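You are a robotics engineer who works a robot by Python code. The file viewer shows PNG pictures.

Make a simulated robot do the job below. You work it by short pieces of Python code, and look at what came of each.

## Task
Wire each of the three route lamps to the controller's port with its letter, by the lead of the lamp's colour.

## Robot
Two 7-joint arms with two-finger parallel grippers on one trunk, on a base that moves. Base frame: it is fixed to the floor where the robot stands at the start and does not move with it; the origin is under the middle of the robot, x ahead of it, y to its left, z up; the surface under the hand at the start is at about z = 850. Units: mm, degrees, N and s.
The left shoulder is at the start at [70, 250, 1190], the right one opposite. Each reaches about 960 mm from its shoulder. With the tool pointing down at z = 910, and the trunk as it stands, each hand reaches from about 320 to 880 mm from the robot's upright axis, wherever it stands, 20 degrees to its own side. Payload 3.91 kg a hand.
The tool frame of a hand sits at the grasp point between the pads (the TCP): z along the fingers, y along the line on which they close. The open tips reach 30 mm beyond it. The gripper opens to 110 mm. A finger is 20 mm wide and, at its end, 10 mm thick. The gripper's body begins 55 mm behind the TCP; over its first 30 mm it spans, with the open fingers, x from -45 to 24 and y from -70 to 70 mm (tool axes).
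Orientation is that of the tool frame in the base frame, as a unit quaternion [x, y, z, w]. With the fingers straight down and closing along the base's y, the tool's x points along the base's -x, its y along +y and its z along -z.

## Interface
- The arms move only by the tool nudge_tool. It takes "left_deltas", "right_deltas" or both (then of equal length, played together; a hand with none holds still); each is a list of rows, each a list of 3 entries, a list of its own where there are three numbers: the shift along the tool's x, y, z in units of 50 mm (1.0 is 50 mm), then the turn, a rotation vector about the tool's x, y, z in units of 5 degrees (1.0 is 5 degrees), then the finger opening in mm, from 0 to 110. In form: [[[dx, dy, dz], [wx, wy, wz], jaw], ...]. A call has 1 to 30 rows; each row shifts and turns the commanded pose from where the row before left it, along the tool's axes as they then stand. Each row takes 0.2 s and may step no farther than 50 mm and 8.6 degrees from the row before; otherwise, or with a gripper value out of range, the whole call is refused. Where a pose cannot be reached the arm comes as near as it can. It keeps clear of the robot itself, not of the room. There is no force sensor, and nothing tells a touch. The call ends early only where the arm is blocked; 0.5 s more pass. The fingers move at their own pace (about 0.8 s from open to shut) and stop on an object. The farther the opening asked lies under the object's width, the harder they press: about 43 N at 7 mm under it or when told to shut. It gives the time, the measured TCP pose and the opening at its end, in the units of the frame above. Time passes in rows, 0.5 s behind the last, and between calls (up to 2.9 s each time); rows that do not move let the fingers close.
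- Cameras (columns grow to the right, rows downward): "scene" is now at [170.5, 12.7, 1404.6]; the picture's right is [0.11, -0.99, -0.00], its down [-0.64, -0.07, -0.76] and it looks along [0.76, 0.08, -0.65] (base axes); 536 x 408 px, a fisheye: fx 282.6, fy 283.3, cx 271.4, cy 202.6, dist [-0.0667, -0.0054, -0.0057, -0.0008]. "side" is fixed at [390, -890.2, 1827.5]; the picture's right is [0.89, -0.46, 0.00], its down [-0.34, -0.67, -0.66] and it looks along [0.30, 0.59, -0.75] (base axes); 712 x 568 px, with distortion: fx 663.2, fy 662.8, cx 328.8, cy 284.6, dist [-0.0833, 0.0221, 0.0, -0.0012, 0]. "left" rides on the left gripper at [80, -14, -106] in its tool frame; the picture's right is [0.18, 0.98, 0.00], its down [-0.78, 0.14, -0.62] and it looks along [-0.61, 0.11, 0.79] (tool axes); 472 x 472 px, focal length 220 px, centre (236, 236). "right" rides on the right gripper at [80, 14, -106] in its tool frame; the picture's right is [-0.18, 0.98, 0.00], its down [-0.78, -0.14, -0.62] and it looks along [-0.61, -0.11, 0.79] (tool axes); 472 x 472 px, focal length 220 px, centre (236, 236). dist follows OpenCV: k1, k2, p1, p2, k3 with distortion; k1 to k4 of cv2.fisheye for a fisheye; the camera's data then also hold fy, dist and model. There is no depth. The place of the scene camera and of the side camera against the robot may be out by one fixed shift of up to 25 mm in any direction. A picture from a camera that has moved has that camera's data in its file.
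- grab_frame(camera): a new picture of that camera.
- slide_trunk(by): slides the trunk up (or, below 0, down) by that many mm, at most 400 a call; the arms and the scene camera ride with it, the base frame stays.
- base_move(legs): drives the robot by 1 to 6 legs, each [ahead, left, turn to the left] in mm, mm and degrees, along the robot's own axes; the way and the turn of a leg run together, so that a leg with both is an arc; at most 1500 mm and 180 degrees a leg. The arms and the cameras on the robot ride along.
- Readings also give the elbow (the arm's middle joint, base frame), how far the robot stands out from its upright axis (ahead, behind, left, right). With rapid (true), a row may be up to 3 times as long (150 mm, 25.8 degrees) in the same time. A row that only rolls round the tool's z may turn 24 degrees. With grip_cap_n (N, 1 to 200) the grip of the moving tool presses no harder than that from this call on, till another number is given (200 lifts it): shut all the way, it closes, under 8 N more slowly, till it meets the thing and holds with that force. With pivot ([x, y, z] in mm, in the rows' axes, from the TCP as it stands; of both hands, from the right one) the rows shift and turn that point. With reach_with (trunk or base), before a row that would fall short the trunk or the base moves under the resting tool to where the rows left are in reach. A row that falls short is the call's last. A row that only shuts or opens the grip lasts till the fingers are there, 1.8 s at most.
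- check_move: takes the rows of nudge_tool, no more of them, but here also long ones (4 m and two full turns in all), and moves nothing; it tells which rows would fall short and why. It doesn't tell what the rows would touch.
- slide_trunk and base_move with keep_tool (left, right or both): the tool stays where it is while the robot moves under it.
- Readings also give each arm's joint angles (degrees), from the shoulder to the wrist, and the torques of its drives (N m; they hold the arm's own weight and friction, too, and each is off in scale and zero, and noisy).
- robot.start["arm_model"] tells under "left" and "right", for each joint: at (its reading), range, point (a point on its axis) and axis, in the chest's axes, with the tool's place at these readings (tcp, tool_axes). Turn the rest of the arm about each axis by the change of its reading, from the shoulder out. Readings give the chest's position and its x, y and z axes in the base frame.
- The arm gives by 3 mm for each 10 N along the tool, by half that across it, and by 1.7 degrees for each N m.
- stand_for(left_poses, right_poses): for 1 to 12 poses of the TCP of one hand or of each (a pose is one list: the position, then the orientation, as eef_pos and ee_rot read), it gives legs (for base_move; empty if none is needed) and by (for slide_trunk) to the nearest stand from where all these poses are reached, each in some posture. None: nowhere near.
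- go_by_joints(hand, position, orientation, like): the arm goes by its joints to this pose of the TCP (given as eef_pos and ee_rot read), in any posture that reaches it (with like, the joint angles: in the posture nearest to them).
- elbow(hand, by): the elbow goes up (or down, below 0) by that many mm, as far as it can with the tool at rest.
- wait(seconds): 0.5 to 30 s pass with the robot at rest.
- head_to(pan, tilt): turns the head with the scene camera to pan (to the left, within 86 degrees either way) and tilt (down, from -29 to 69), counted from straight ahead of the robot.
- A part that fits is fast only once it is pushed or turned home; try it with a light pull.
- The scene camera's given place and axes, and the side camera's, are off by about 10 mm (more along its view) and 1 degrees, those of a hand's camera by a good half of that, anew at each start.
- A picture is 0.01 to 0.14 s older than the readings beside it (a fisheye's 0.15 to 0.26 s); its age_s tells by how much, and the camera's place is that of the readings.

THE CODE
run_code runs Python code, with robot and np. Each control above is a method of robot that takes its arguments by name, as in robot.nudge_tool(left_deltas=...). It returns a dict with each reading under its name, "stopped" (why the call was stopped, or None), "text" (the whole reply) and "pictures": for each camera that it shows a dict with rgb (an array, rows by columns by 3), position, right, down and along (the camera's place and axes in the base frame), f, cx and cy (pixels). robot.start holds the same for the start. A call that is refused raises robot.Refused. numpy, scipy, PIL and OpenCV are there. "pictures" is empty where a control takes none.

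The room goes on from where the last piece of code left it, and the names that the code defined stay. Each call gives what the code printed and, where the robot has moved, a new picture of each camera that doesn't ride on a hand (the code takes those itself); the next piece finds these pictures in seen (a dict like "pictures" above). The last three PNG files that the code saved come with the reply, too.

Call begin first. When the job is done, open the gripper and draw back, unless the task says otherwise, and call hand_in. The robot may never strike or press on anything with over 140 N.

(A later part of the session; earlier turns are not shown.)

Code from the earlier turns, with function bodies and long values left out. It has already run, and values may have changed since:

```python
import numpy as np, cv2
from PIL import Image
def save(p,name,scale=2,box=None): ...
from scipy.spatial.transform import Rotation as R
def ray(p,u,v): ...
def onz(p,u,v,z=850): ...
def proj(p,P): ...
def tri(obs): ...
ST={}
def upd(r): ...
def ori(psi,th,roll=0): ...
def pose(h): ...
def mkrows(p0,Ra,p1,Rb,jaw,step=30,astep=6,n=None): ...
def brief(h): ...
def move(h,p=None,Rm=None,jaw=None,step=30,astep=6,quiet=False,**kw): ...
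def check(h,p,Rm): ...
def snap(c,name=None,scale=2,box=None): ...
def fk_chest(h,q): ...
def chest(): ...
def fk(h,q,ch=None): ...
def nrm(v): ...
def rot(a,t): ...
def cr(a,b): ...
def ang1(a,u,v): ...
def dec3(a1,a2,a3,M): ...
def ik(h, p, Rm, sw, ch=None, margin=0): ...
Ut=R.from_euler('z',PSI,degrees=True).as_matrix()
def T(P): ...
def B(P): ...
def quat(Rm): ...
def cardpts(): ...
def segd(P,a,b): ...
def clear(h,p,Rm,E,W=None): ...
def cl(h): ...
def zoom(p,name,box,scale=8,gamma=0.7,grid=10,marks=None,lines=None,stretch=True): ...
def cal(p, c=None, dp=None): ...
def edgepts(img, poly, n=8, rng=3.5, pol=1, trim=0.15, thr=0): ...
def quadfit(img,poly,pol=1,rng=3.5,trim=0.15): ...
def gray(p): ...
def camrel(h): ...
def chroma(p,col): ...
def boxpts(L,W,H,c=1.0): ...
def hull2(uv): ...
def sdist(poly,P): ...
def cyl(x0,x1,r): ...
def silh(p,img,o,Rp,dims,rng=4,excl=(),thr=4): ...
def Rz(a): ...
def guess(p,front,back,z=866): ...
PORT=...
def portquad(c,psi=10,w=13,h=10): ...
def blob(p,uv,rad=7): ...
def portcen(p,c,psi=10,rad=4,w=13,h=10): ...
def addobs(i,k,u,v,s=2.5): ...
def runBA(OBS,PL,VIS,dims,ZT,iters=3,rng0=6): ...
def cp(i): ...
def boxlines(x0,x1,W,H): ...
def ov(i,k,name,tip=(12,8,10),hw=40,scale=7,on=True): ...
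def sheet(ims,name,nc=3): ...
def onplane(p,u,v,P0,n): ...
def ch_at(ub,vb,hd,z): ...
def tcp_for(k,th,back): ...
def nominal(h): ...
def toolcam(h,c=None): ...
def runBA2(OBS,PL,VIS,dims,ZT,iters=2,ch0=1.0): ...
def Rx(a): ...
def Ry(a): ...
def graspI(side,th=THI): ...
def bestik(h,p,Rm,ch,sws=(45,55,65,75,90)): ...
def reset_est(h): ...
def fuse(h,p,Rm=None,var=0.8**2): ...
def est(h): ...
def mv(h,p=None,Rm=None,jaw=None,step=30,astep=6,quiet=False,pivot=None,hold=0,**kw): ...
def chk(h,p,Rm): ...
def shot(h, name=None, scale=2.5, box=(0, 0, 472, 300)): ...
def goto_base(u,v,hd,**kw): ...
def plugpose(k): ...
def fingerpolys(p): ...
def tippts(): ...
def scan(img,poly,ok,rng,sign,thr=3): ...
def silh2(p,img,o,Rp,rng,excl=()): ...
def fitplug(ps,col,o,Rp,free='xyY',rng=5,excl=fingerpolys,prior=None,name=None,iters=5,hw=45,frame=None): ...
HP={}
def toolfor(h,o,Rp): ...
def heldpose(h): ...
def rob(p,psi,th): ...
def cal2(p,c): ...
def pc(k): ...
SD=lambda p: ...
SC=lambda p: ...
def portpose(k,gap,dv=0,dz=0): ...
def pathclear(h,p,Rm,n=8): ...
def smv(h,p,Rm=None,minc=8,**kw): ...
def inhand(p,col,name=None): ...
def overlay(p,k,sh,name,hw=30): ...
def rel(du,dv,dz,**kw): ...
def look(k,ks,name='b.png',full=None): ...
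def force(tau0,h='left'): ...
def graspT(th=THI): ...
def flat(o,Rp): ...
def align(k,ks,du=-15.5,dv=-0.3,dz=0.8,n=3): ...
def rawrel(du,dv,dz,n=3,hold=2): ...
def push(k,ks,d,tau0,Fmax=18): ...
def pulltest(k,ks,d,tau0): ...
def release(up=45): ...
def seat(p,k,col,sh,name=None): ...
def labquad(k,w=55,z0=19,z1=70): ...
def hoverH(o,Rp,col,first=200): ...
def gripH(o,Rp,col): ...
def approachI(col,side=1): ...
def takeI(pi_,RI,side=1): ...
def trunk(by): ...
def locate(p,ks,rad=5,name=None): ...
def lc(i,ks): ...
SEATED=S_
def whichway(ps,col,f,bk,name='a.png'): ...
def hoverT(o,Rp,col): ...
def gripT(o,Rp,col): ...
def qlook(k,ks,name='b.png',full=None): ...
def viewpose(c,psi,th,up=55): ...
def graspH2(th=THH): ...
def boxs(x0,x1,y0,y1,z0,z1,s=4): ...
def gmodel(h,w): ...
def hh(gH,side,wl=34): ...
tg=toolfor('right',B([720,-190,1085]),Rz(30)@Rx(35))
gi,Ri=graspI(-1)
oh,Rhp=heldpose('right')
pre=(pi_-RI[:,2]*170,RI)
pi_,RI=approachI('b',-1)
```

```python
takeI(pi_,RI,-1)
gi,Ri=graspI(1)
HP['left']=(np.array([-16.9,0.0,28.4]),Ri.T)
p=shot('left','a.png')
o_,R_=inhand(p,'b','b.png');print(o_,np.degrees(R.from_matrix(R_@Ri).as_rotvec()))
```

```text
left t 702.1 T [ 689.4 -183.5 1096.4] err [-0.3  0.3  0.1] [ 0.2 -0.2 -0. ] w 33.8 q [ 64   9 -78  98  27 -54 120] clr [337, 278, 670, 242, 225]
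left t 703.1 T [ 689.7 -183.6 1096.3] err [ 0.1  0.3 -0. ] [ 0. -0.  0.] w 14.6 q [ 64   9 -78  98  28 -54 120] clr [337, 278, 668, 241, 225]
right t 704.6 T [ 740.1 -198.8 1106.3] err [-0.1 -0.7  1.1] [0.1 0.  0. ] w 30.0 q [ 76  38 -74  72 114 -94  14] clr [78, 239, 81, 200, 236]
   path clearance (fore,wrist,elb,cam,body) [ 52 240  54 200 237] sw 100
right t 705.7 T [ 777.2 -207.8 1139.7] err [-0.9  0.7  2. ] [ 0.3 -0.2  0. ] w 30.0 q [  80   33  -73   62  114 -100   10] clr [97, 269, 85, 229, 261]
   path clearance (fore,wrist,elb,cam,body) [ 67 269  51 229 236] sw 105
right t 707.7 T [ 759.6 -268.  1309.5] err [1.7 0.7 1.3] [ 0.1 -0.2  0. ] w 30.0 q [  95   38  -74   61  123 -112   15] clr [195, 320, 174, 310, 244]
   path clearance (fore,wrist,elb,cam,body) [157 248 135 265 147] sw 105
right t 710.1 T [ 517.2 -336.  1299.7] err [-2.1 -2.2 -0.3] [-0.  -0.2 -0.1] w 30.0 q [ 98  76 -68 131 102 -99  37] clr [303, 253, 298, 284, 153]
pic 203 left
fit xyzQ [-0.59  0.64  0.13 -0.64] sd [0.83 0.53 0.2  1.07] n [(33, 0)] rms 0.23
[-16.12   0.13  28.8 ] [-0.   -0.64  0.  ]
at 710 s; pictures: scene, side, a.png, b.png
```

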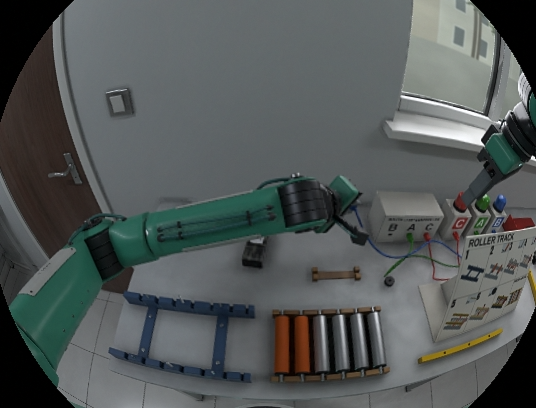

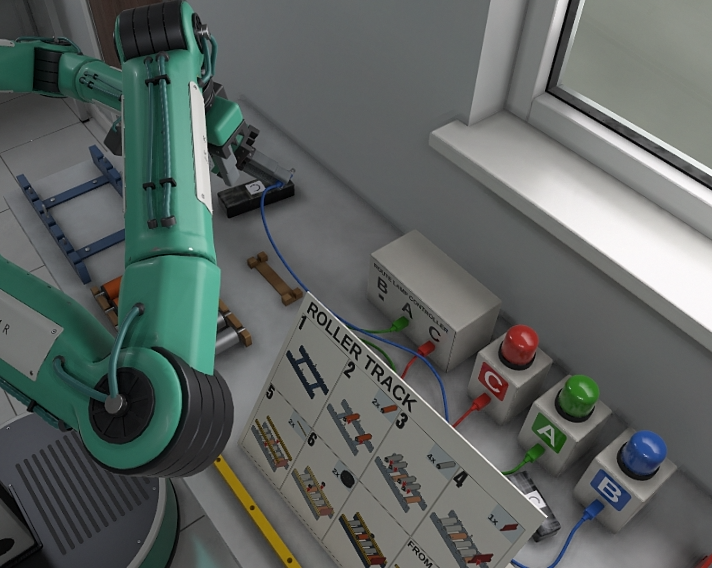

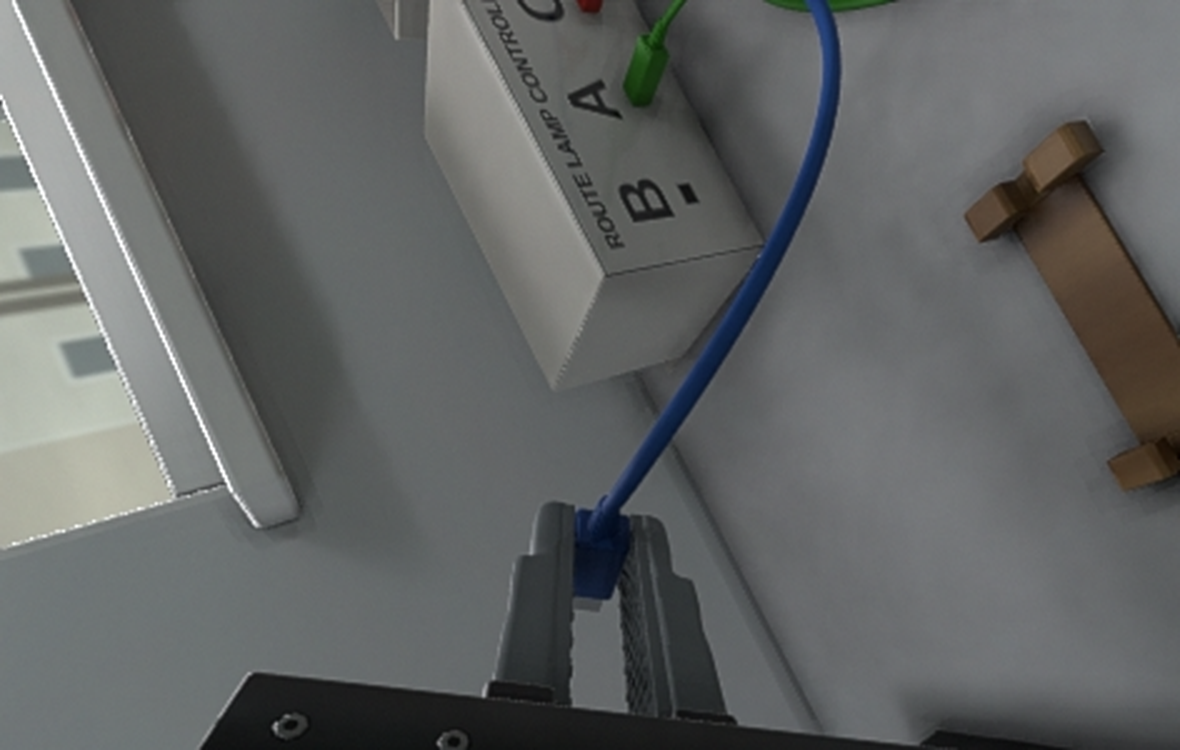

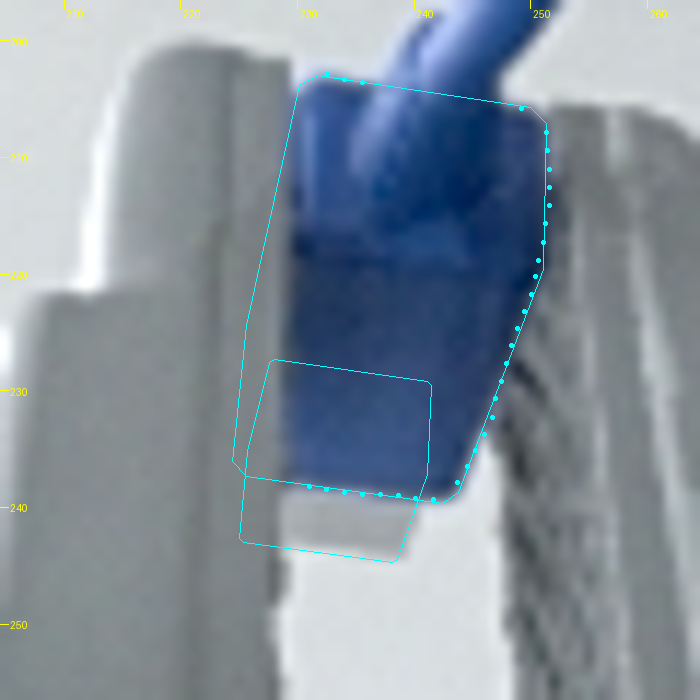

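```python
HP['left']=(np.array([-16.6,-0.1,29.1]),Ri.T)
tgt=(B([735,-210,1110]),ori(0,25))
if chk('left',*tgt): smv('left',*tgt,step=14,astep=5,hold=1)
for st in((100,-250,5),(100,-300,0),(100,-370,-5)):
    ch=ch_at(*st,1315);b=bestik('left',*portpose('B',0),ch);print(st,b[:3],clear('left',*portpose('B',0),b[3]))
goto_base(100,-290,2,keep_tool='left');print(T(pose('left')[0]),T(pose('right')[0]),clear('right',*pose('right'),ST['right_elbow']))
tgt=(B([738,-350,1080]),ori(5,20))
if chk('left',*tgt): smv('left',*tgt,step=12,astep=5,hold=1)
shot('left','a.png');
```

```text
check left every row is in reach
   path clearance (fore,wrist,elb,cam,body) [259 231 511 218 198] sw 115
left t 713.4 T [ 734.6 -210.1 1110.2] err [-0.4 -0.1  0.2] [-0.2  0.   0.1] w 15.1 q [ 86 -10 -91  67  63 -78  68] clr [259, 231, 560, 218, 198]
(100, -250, 5) (25, 90, array([  73.,    2., -100.,   67.,   58.,  -69.,   79.])) {'fore': 92, 'wrist': 90, 'elb': 335, 'cam': 109, 'body': 145}
(100, -300, 0) (39, 90, array([ 72.,  16., -99.,  79.,  55., -70.,  83.])) {'fore': 92, 'wrist': 90, 'elb': 342, 'cam': 109, 'body': 145}
(100, -370, -5) (44, 90, array([ 70.,  33., -96.,  92.,  51., -71.,  83.])) {'fore': 92, 'wrist': 90, 'elb': 344, 'cam': 109, 'body': 145}
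base [ 103.33 -285.28] 1.7 stopped None chest z 1312.2
[ 733.53 -206.82 1110.5 ] [ 476.52 -676.22 1299.8 ] {'fore': 343, 'wrist': 255, 'elb': 390, 'cam': 304, 'body': 167}
check left every row is in reach
   path clearance (fore,wrist,elb,cam,body) [148 119 403  76 109] sw 90
left t 724.1 T [ 738.  -352.4 1079.6] err [ 0.4 -2.4 -0.4] [ 0.1  0.1 -0.1] w 15.1 q [ 86  21 -92  95  66 -83  79] clr [146, 118, 421, 74, 108]
pic 204 left
at 724 s; pictures: scene, side, a.png
```

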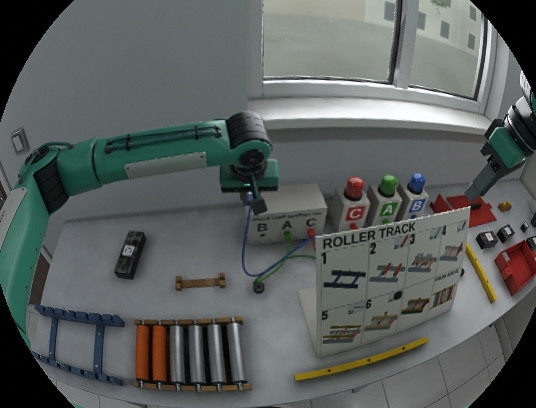

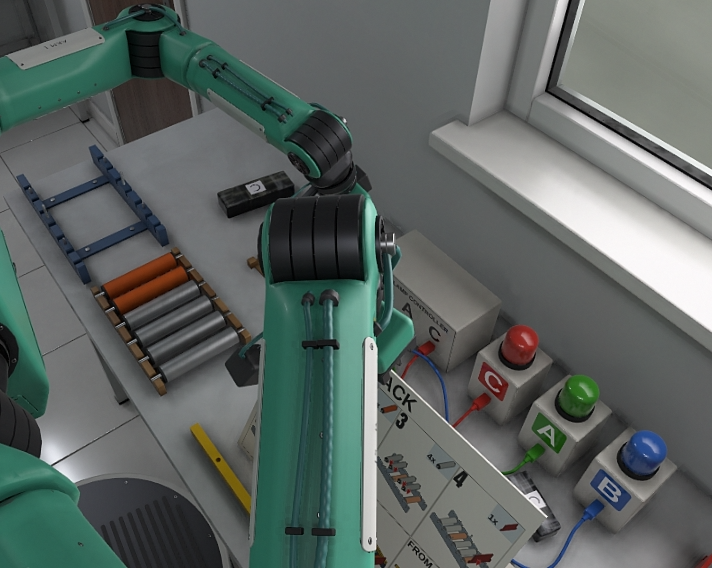

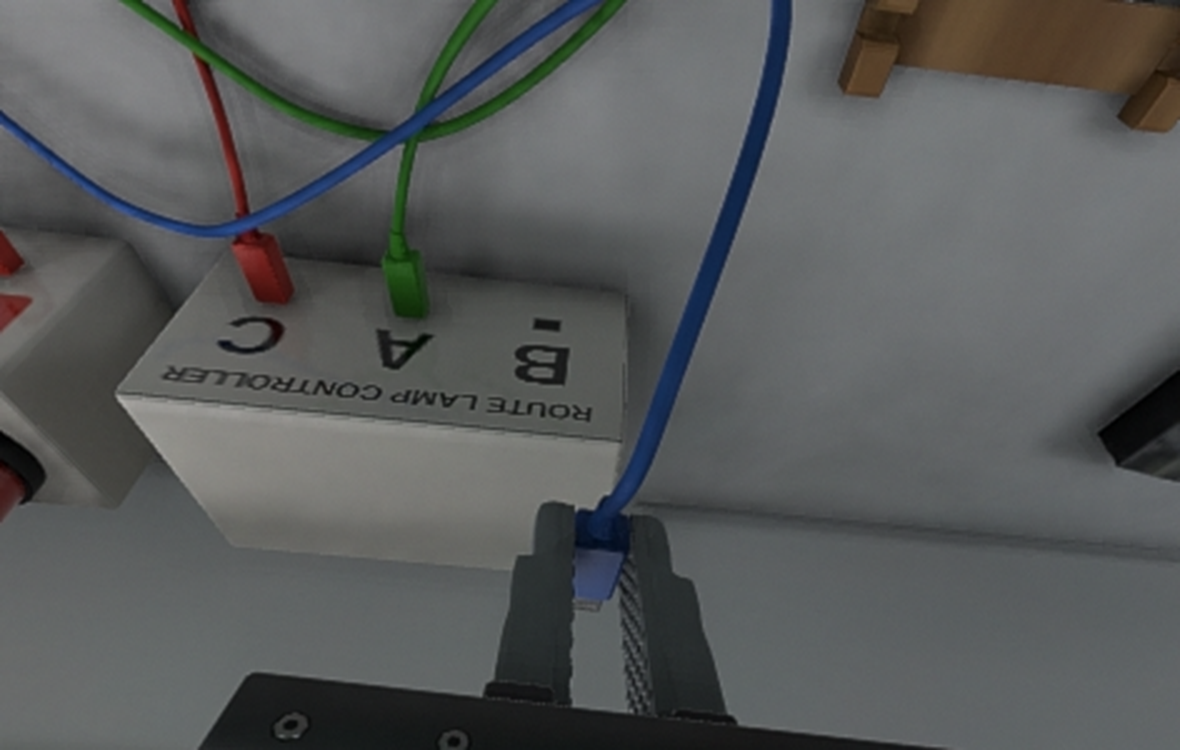

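```python
k='B'
smv('left',*portpose(k,24,0,110),step=12,hold=1)
smv('left',*portpose(k,22,0,60),step=10,hold=2)
p=shot('left','a.png');sh,ob=locate(p,['B'])
s=snap('scene');zoom(s,'b.png',(170,190,340,320),6)
```

```text
path clearance (fore,wrist,elb,cam,body) [ 90  82 363  44  95] sw 90
left t 725.9 T [ 735.7 -380.4 1020.6] err [-0.  -0.6  0.2] [ 0.3 -0.3 -0.1] w 15.1 q [ 81  15 -95  89  60 -80  86] clr [89, 81, 379, 44, 95]
   path clearance (fore,wrist,elb,cam,body) [ 72  70 356  44  95] sw 90
left t 727.6 T [ 737.6 -378.1  970.8] err [-0.5  1.7  0.4] [ 0.1 -0.3 -0.1] w 15.1 q [ 76  15 -96  86  57 -77  86] clr [72, 70, 367, 66, 110]
pic 205 left
locate ['B'] [] [('C', 55), ('A', 50)] shift [ 0.11 -1.54  0.77  0.08  0.01 -0.15] sd [0.55 0.36 0.46] rms 0.3
pic 206 scene
at 728 s; pictures: scene, side, a.png, b.png
```

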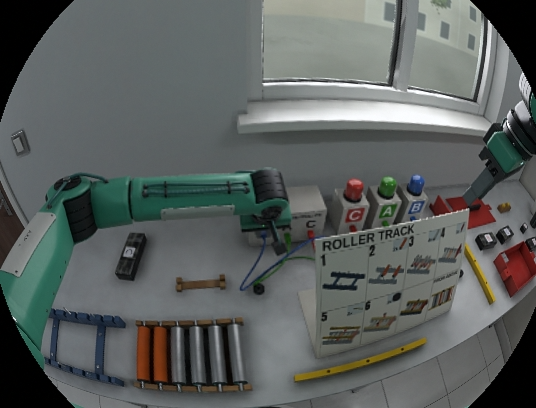

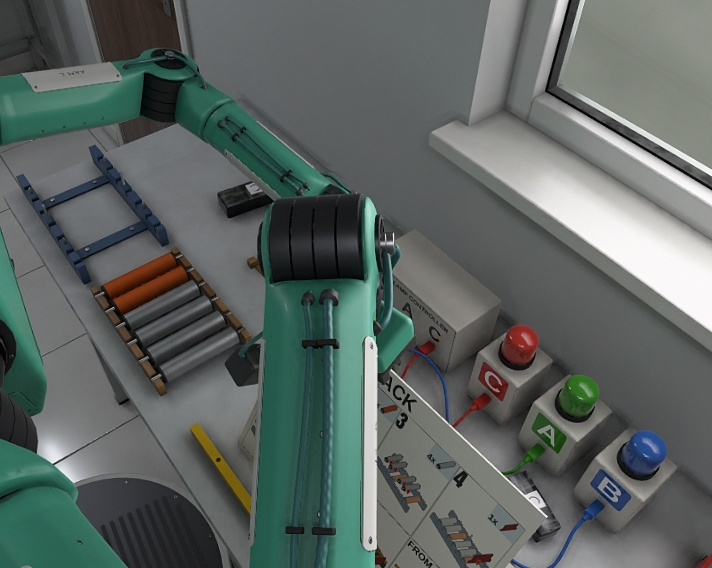

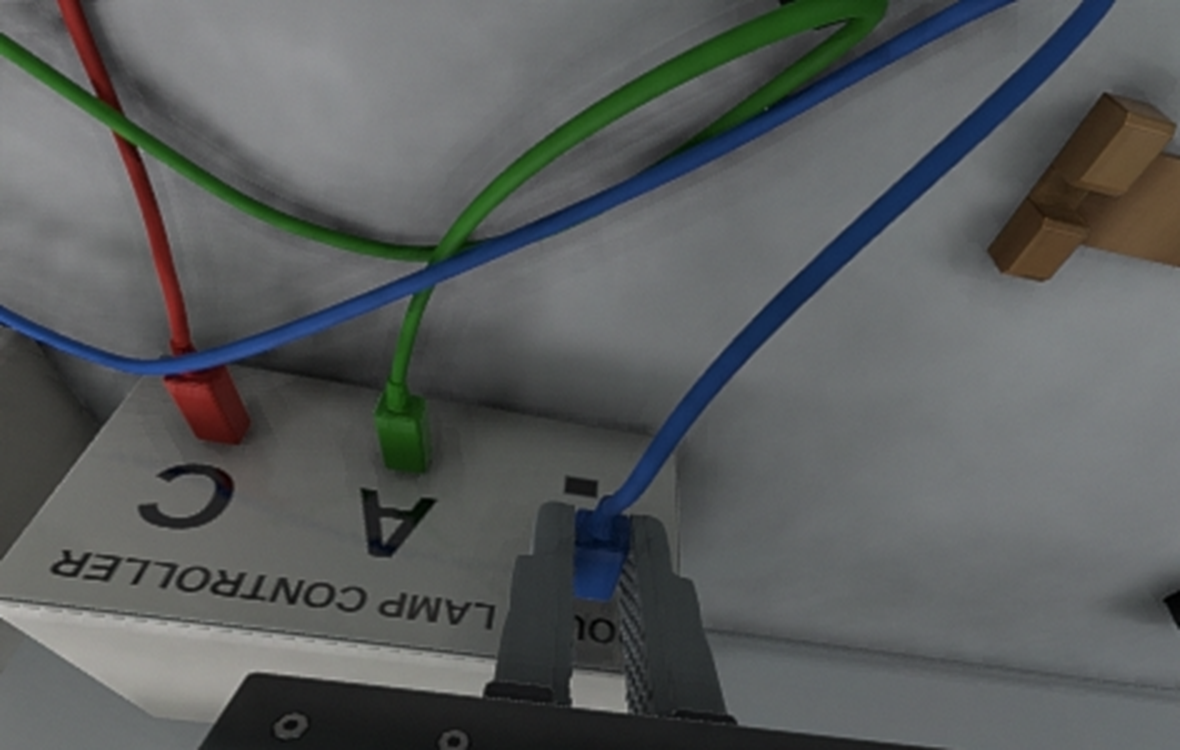

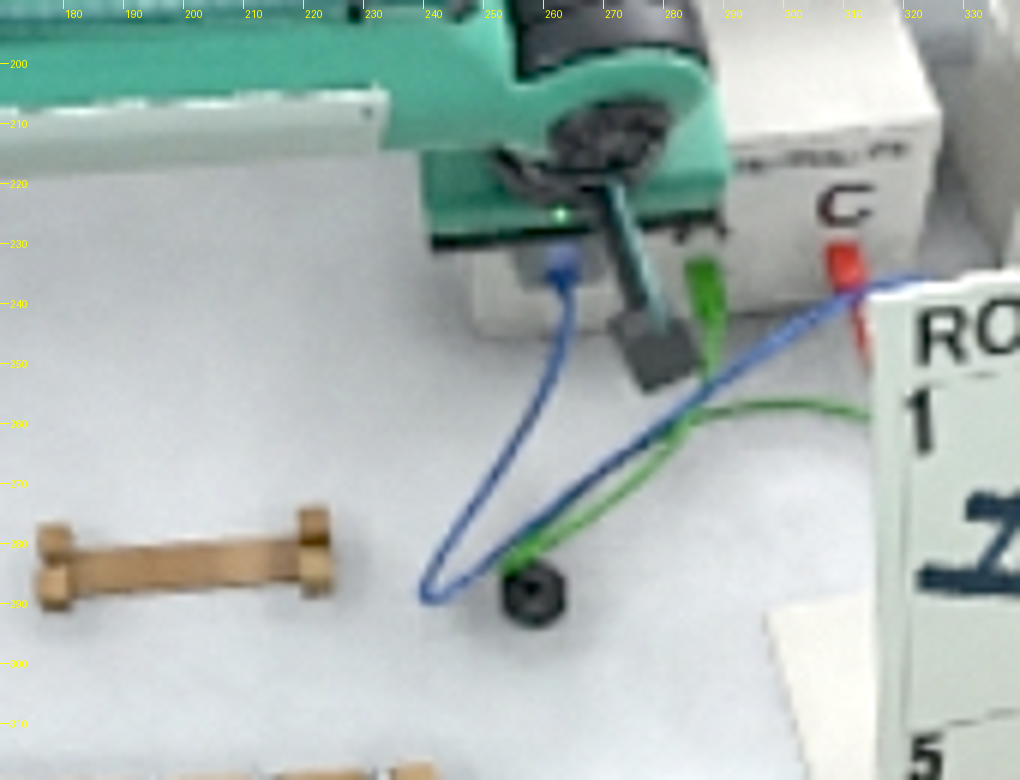

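```python
smv('left',*portpose(k,19-sh[0],sh[1],1+sh[2]),step=10,hold=2)
p=shot('left','a.png');sh,ob=locate(p,[])
d=align(k,[],du=-14,dv=-0.7,dz=0.4)
d=look(k,[],'b.png','a.png')
```

```text
path clearance (fore,wrist,elb,cam,body) [ 69  67 344  66 111] sw 90
left t 729.3 T [ 741.6 -381.5  911.9] err [ 0.7  0.1 -0.2] [ 0.   0.2 -0.2] w 15.1 q [ 72  12 -98  80  54 -72  84] clr [76, 74, 349, 94, 131]
pic 207 left
locate [] [] [('C', 56), ('A', 56)] shift [-0.24 -1.08  1.19  0.06  0.01 -0.07] sd [0.84 0.39 0.57] rms 0.27
  skip-warning: weak fix
align [-13.82  -0.83   0.61]
pic 210 left
locate [] [] [('C', 59), ('A', 57)] shift [-0.21 -1.13  0.17  0.04  0.01 -0.08] sd [0.78 0.36 0.52] rms 0.29
plug face minus port (u,v,z) [-13.83  -0.82   0.66] turn [ 0.09  0.19 -0.18]
at 730 s; pictures: scene, side, a.png, b.png
```

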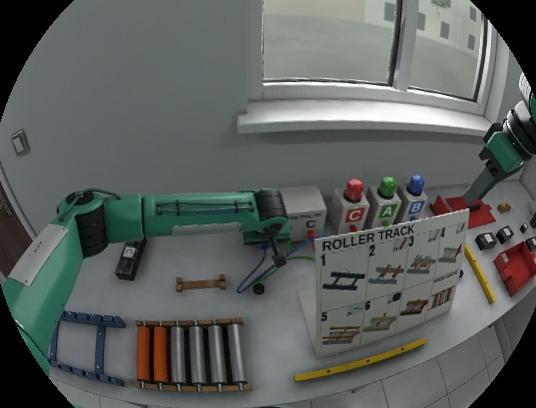

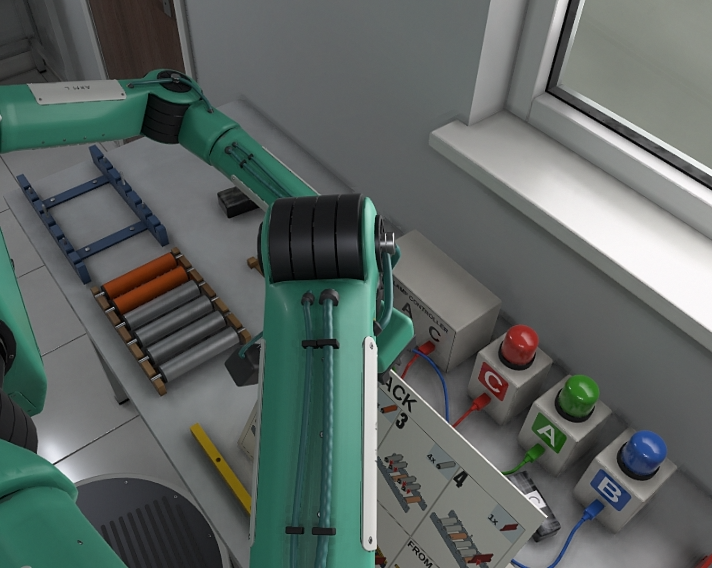

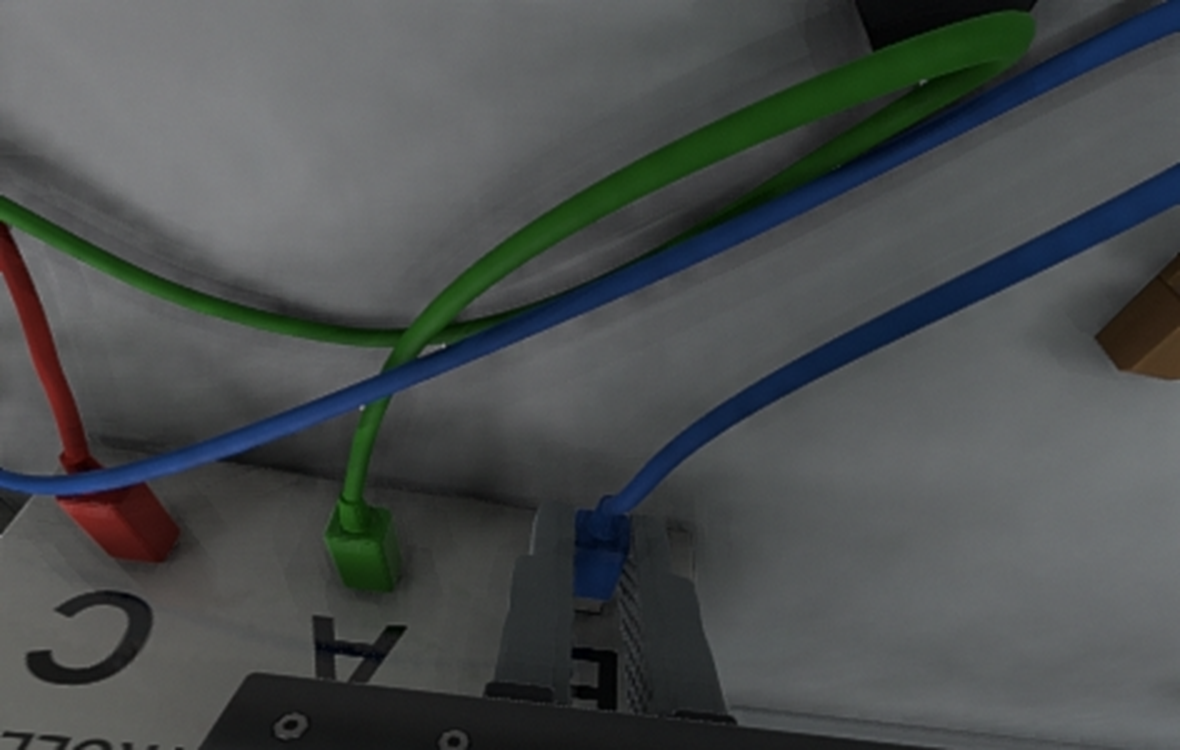

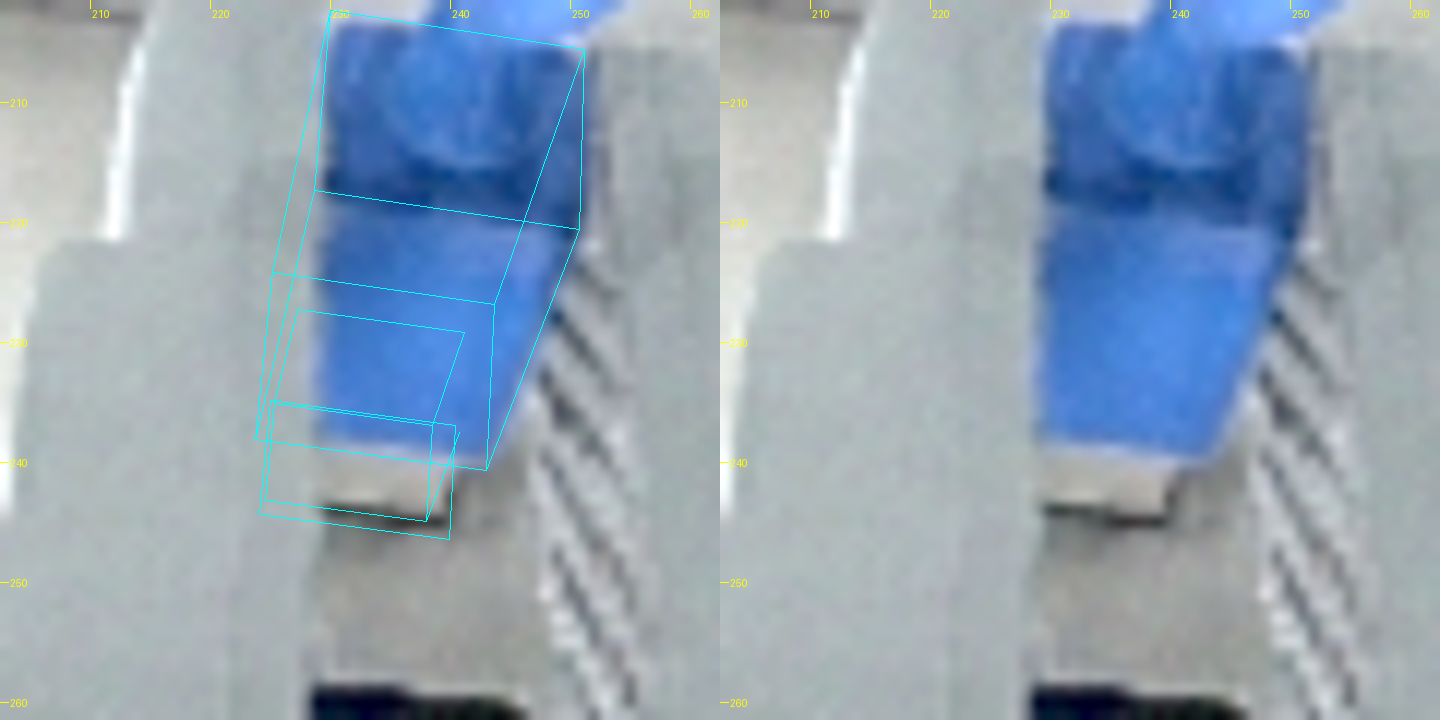

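```python
rawrel(0,0,-0.9,n=1);d=qlook(k,[],'c.png');print(d)
tau0=np.array(ST['left_joint torques'])
d=push(k,[],d,tau0)
```

```text
[-13.87  -0.77  -0.52]
d [-12.    -0.76   0.78] step 1.86 F [ 2.2 -0.9 -2.4]
d [-10.14  -0.71   0.38] step 1.87 F [ 5.1 -2.4 -3.8]
d [-7.61 -0.76  0.37] step 2.53 F [ 5.  -2.7 -4. ]
d [-6.8  -0.77  0.46] step 0.81 F [ 7.8 -3.7 -6. ]
d [-5.67 -0.78  0.45] step 1.14 F [12.2 -5.7 -6.2]
d [-2.01 -0.89  0.32] step 3.66 F [12.3 -5.7 -6. ]
d [-0.78 -0.9   0.34] step 1.22 F [13.2 -5.3 -5.9]
d [-0.84 -0.89  0.39] step -0.05 F [18.9 -5.1 -6.7]
stop force
at 738 s; pictures: scene, side, c.png, b.png
```

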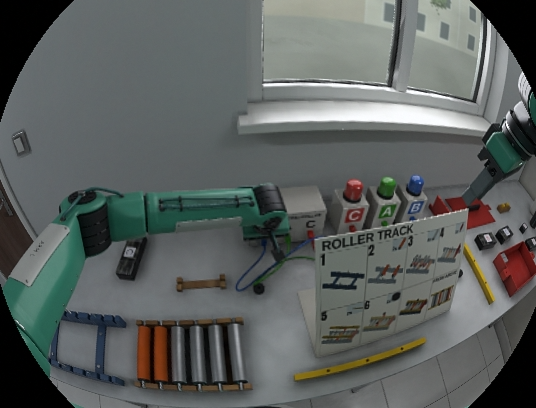

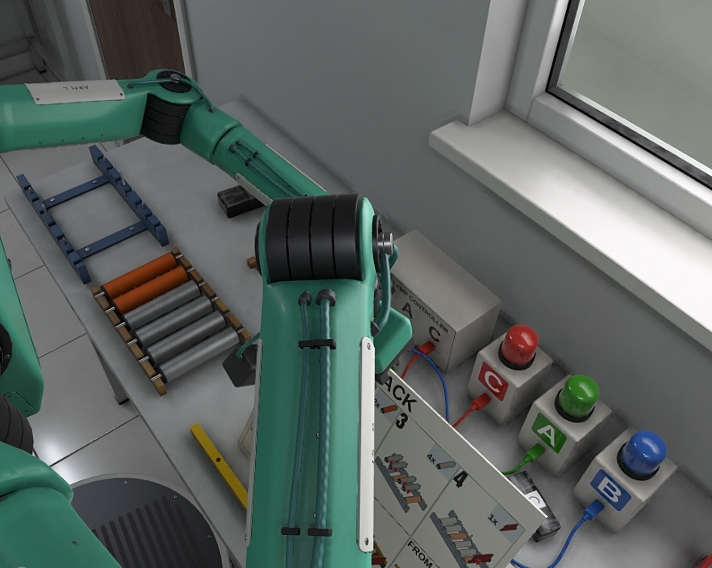

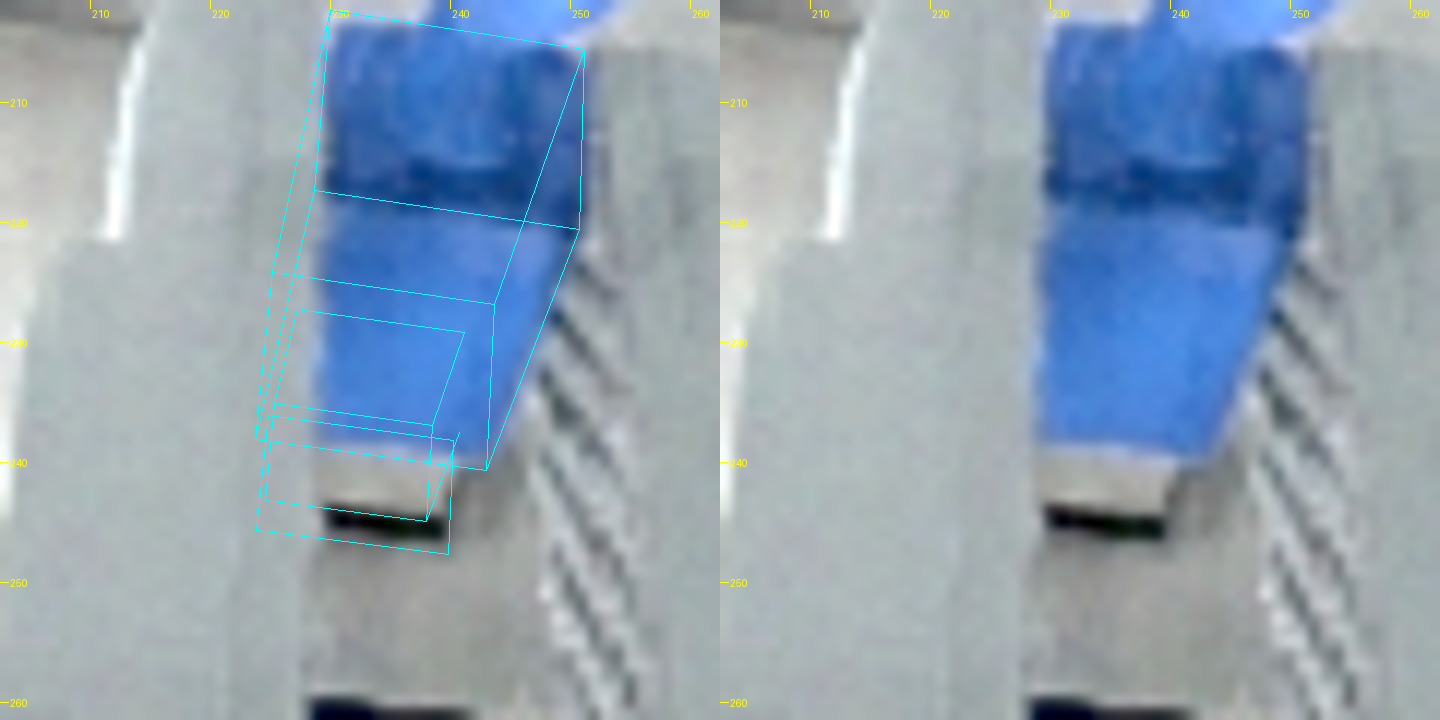

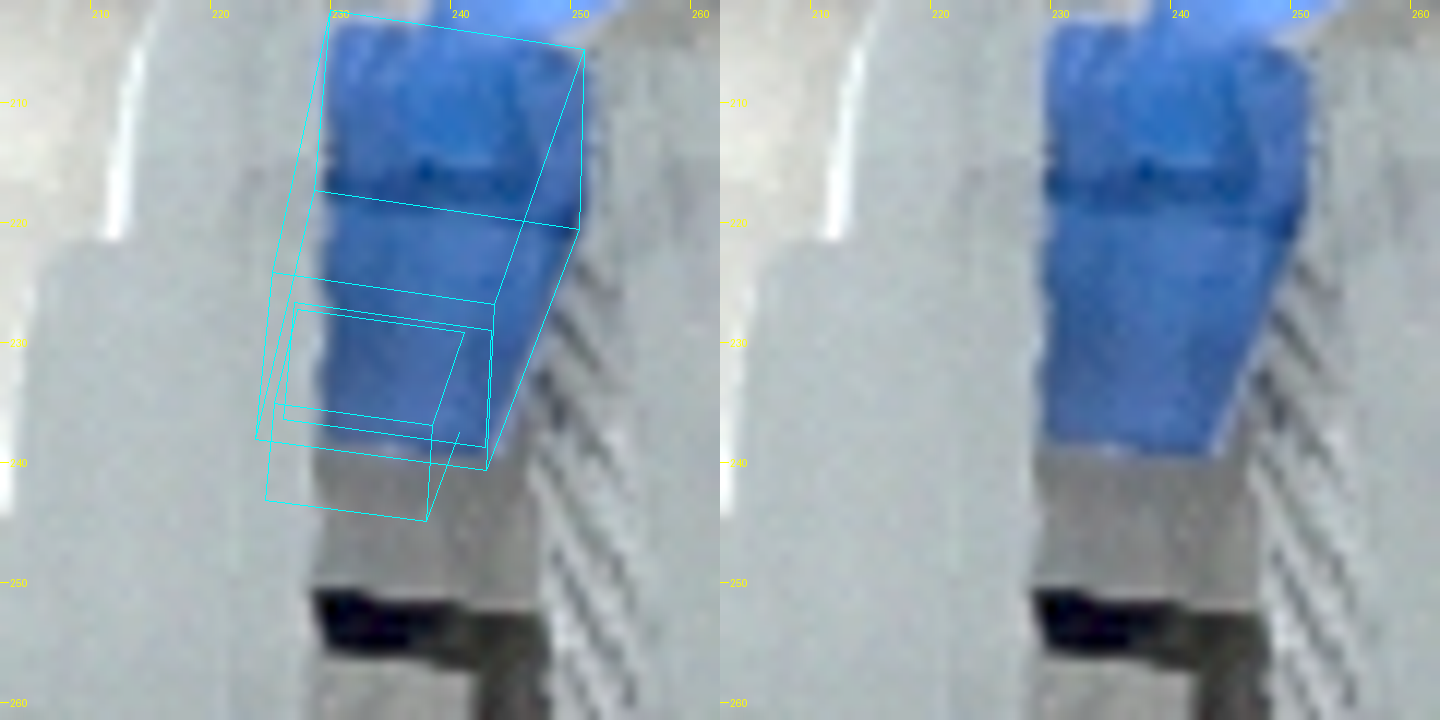

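```python
rawrel(1.5,0.5,0.8,n=1);d=qlook(k,[]);print(d,force(tau0))
d=pulltest(k,[],d,tau0)
release(55)
p=shot('left','a.png');sh,ob=locate(p,[])
o,Rp=seat(p,k,'b',sh,'b.png');print(T(o)-T(PORT[k])-sh[:3])
SEATED['B']='b'
```

```text
[-1.11 -0.74  0.68] [23.9 -4.8 -6.3]
pull d [-0.99 -0.75  0.41] F [-0.6 -2.5 -1.3]
pull d [-1.14 -0.71  0.54] F [-4.3  0.7 -0.1]
back d [-0.86 -0.84  0.45] F [ 7.7 -3.6 -2.5]
rest F [ 2.  -1.6 -2. ]
   path clearance (fore,wrist,elb,cam,body) [ 85  83 339  80 128] sw 90
left t 745.4 T [ 754.  -382.1  967.7] err [-0.4 -1.5  1.5] [0. 0. 0.] w 39.5 q [ 77  14 -96  82  58 -76  83] clr [85, 83, 359, 78, 127]
pic 224 left
locate [] [] [('C', 61), ('A', 54)] shift [ 1.08 -1.03 -0.27  0.01  0.   -0.05] sd [0.73 0.41 0.69] rms 0.27
fit xyz [-1.26 -0.14  0.34] sd [0.51 0.11 0.51] n [(50, 0)] rms 0.31
[-1.26 -0.14  0.34]
at 745 s; pictures: scene, side, a.png, b.png
```

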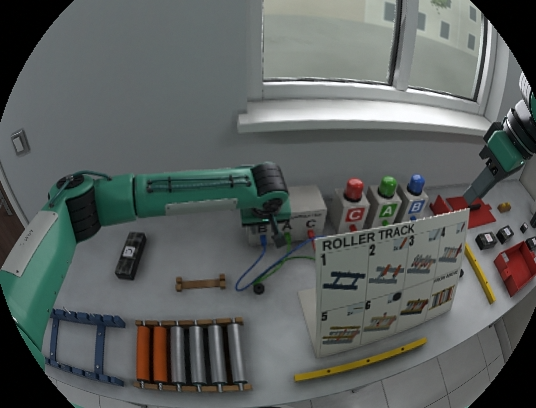

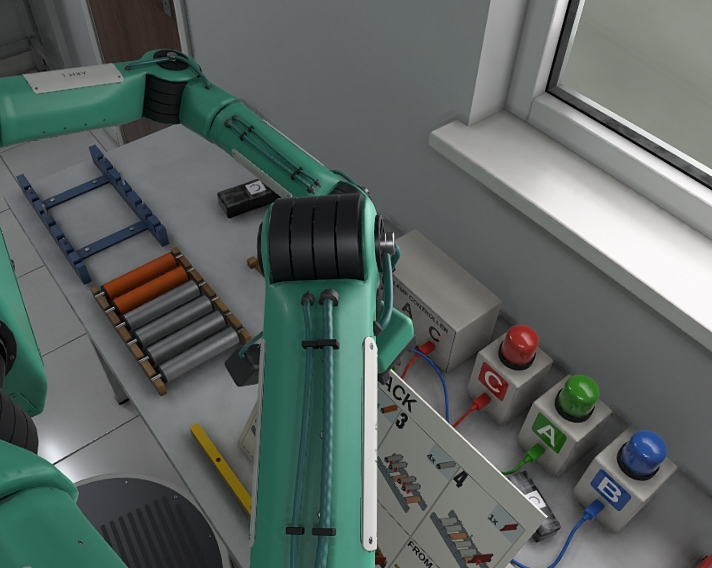

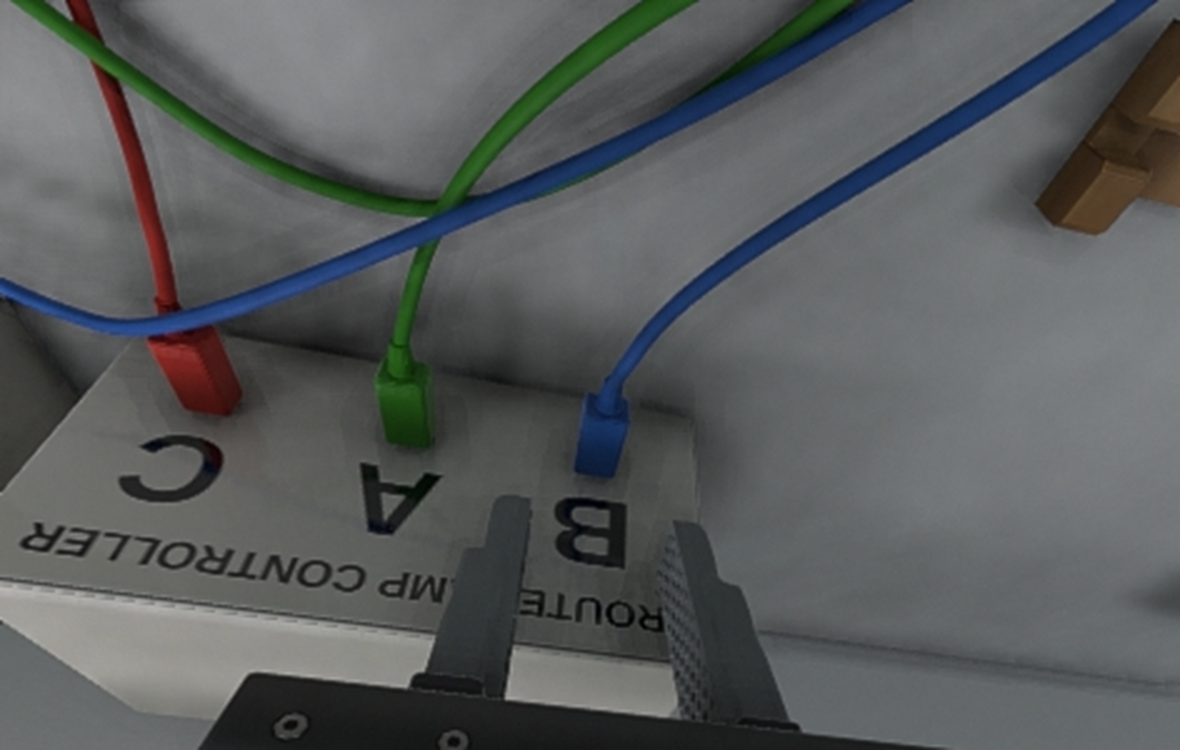

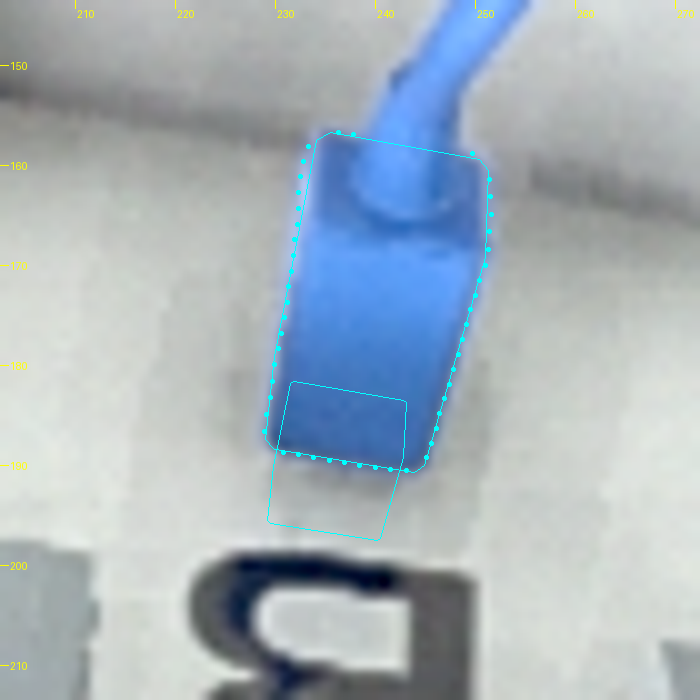

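```python
smv('left',B([750,-340,1040]),step=15)
tgt=(B([790,-290,985]),ori(-78,15))
smv('left',B([765,-290,1040]),ori(-40,15),step=15)
if chk('left',*tgt): smv('left',*tgt,step=15,hold=2)
p=shot('left','a.png')
print(T(p['position']))
ims=[]
for kk in('B','A','C'):
    uv=proj(p,PORT[kk]-Ut[:,0]*8)[0];ims.append(zoom(p,'b.png',(uv[0]-25,uv[1]-25,uv[0]+25,uv[1]+25),9))
sheet(ims,'b.png',3)
```

```text
path clearance (fore,wrist,elb,cam,body) [ 86  84 350  74 114] sw 90
left t 747.2 T [ 751.  -340.3 1041.2] err [ 1.1 -0.1  1.2] [0.1 0.  0. ] w 39.5 q [ 82  21 -93  92  63 -81  82] clr [134, 123, 413, 79, 118]
   path clearance (fore,wrist,elb,cam,body) [133 123 400  79 116] sw 90
left t 749.5 T [ 765.1 -289.7 1040.2] err [0.1 0.4 0.2] [-0.1 -0.4 -0.1] w 39.5 q [ 83  30 -93  91  78 -69  20] clr [221, 196, 481, 220, 169]
check left every row is in reach
   path clearance (fore,wrist,elb,cam,body) [221 196 439 220 169] sw 90
left t 751.5 T [ 791.3 -288.1  983.8] err [ 0.9  2.1 -1.2] [-0.  -0.1 -0.1] w 39.5 q [ 77  27 -92  77  88 -67 -31] clr [252, 235, 450, 300, 199]
pic 225 left
[ 769.19 -178.76 1066.63]
at 752 s; pictures: scene, side, a.png, b.png
```

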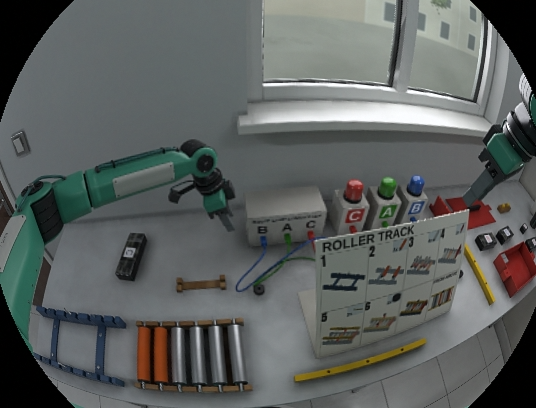

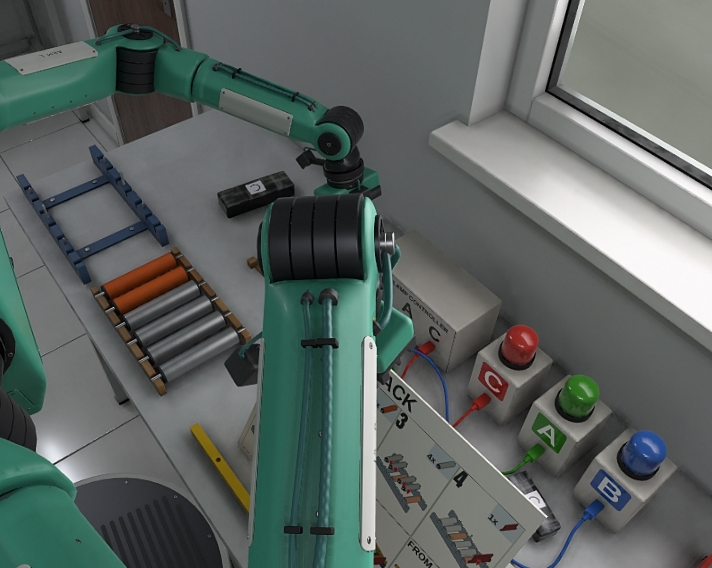

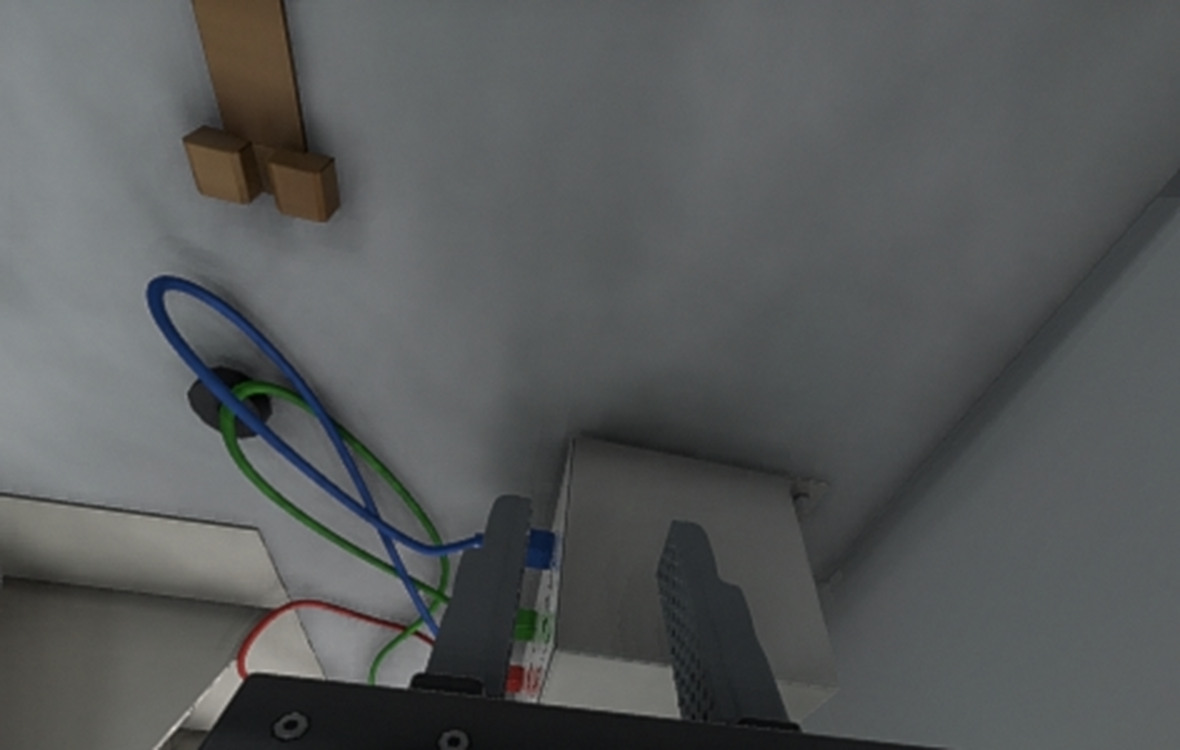

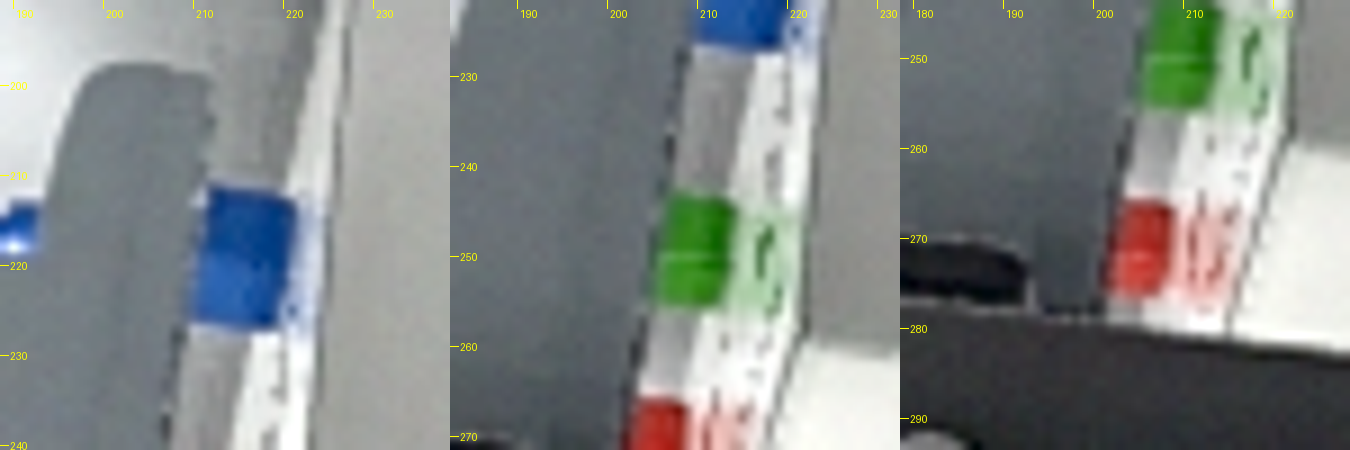

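```python
smv('left',B([770,-290,1180]),ori(-60,15),step=25)
goto_base(100,-400,-3,keep_tool='left')
tgt=(B([760,-560,1210]),ori(-40,0))
print(T(pose('right')[0]))
if chk('left',*tgt): smv('left',*tgt,step=25,hold=2)
p=shot('left','a.png',2.5,(0,0,472,330))
tgt=rob([450,330,1300],-20,15)
if chk('left',*tgt): smv('left',*tgt,jaw=80,hold=1)
mv('right',jaw=80,hold=2)
goto_base(-150,-200,5)
upd(robot.wait(seconds=3))
s=snap('side');s0=robot.start['pictures']['side']
a=np.hstack([s0['rgb'],s['rgb']]);Image.fromarray(a).save('b.png')
dd=np.abs(cv2.GaussianBlur(s0['rgb'].astype(float),(0,0),1)-cv2.GaussianBlur(s['rgb'].astype(float),(0,0),1)).max(2)
Image.fromarray(np.clip(dd*4,0,255).astype(np.uint8)).resize((1068,852)).save('c.png')
```

```text
path clearance (fore,wrist,elb,cam,body) [251 224 438 277 164] sw 90
left t 753.9 T [ 770.3 -288.9 1180.6] err [0.1 1.2 0.6] [-0.   0.2  0.1] w 39.5 q [ 93  31 -87  89  93 -79  -4] clr [314, 252, 505, 289, 169]
base [  99.06 -401.09] -3.2 stopped None chest z 1322.7
[ 437.91 -822.03 1299.6 ]
check left every row is in reach
   path clearance (fore,wrist,elb,cam,body) [208 205 217 190 119] sw 95
left t 760.8 T [ 761.  -558.3 1211.1] err [0.7 1.8 1.1] [-0.3 -0.   0.1] w 39.5 q [ 98  10 -89  68  96 -95  21] clr [244, 212, 271, 197, 121]
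pic 226 left
check left every row is in reach
   path clearance (fore,wrist,elb,cam,body) [226 204 242 194 108] sw 85
left t 764.2 T [ 611.8 -184.4 1302.4] err [-0.4 -2.   2.4] [-0.  -0.1  0. ] w 79.6 q [106  73 -78 126 102 -97  35] clr [416, 340, 599, 375, 238]
right t 766.1 T [ 437.9 -823.6 1297.9] err [ 0.3 -1.5 -1.7] [-0.   0.1  0. ] w 80.4 q [  96   76  -65  130  102 -100   37] clr [364, 276, 470, 332, 186]
base [-155.65 -204.38] 5.6 stopped None chest z 1316.7
pic 227 side
at 772 s; pictures: scene, side, a.png, b.png, c.png
```

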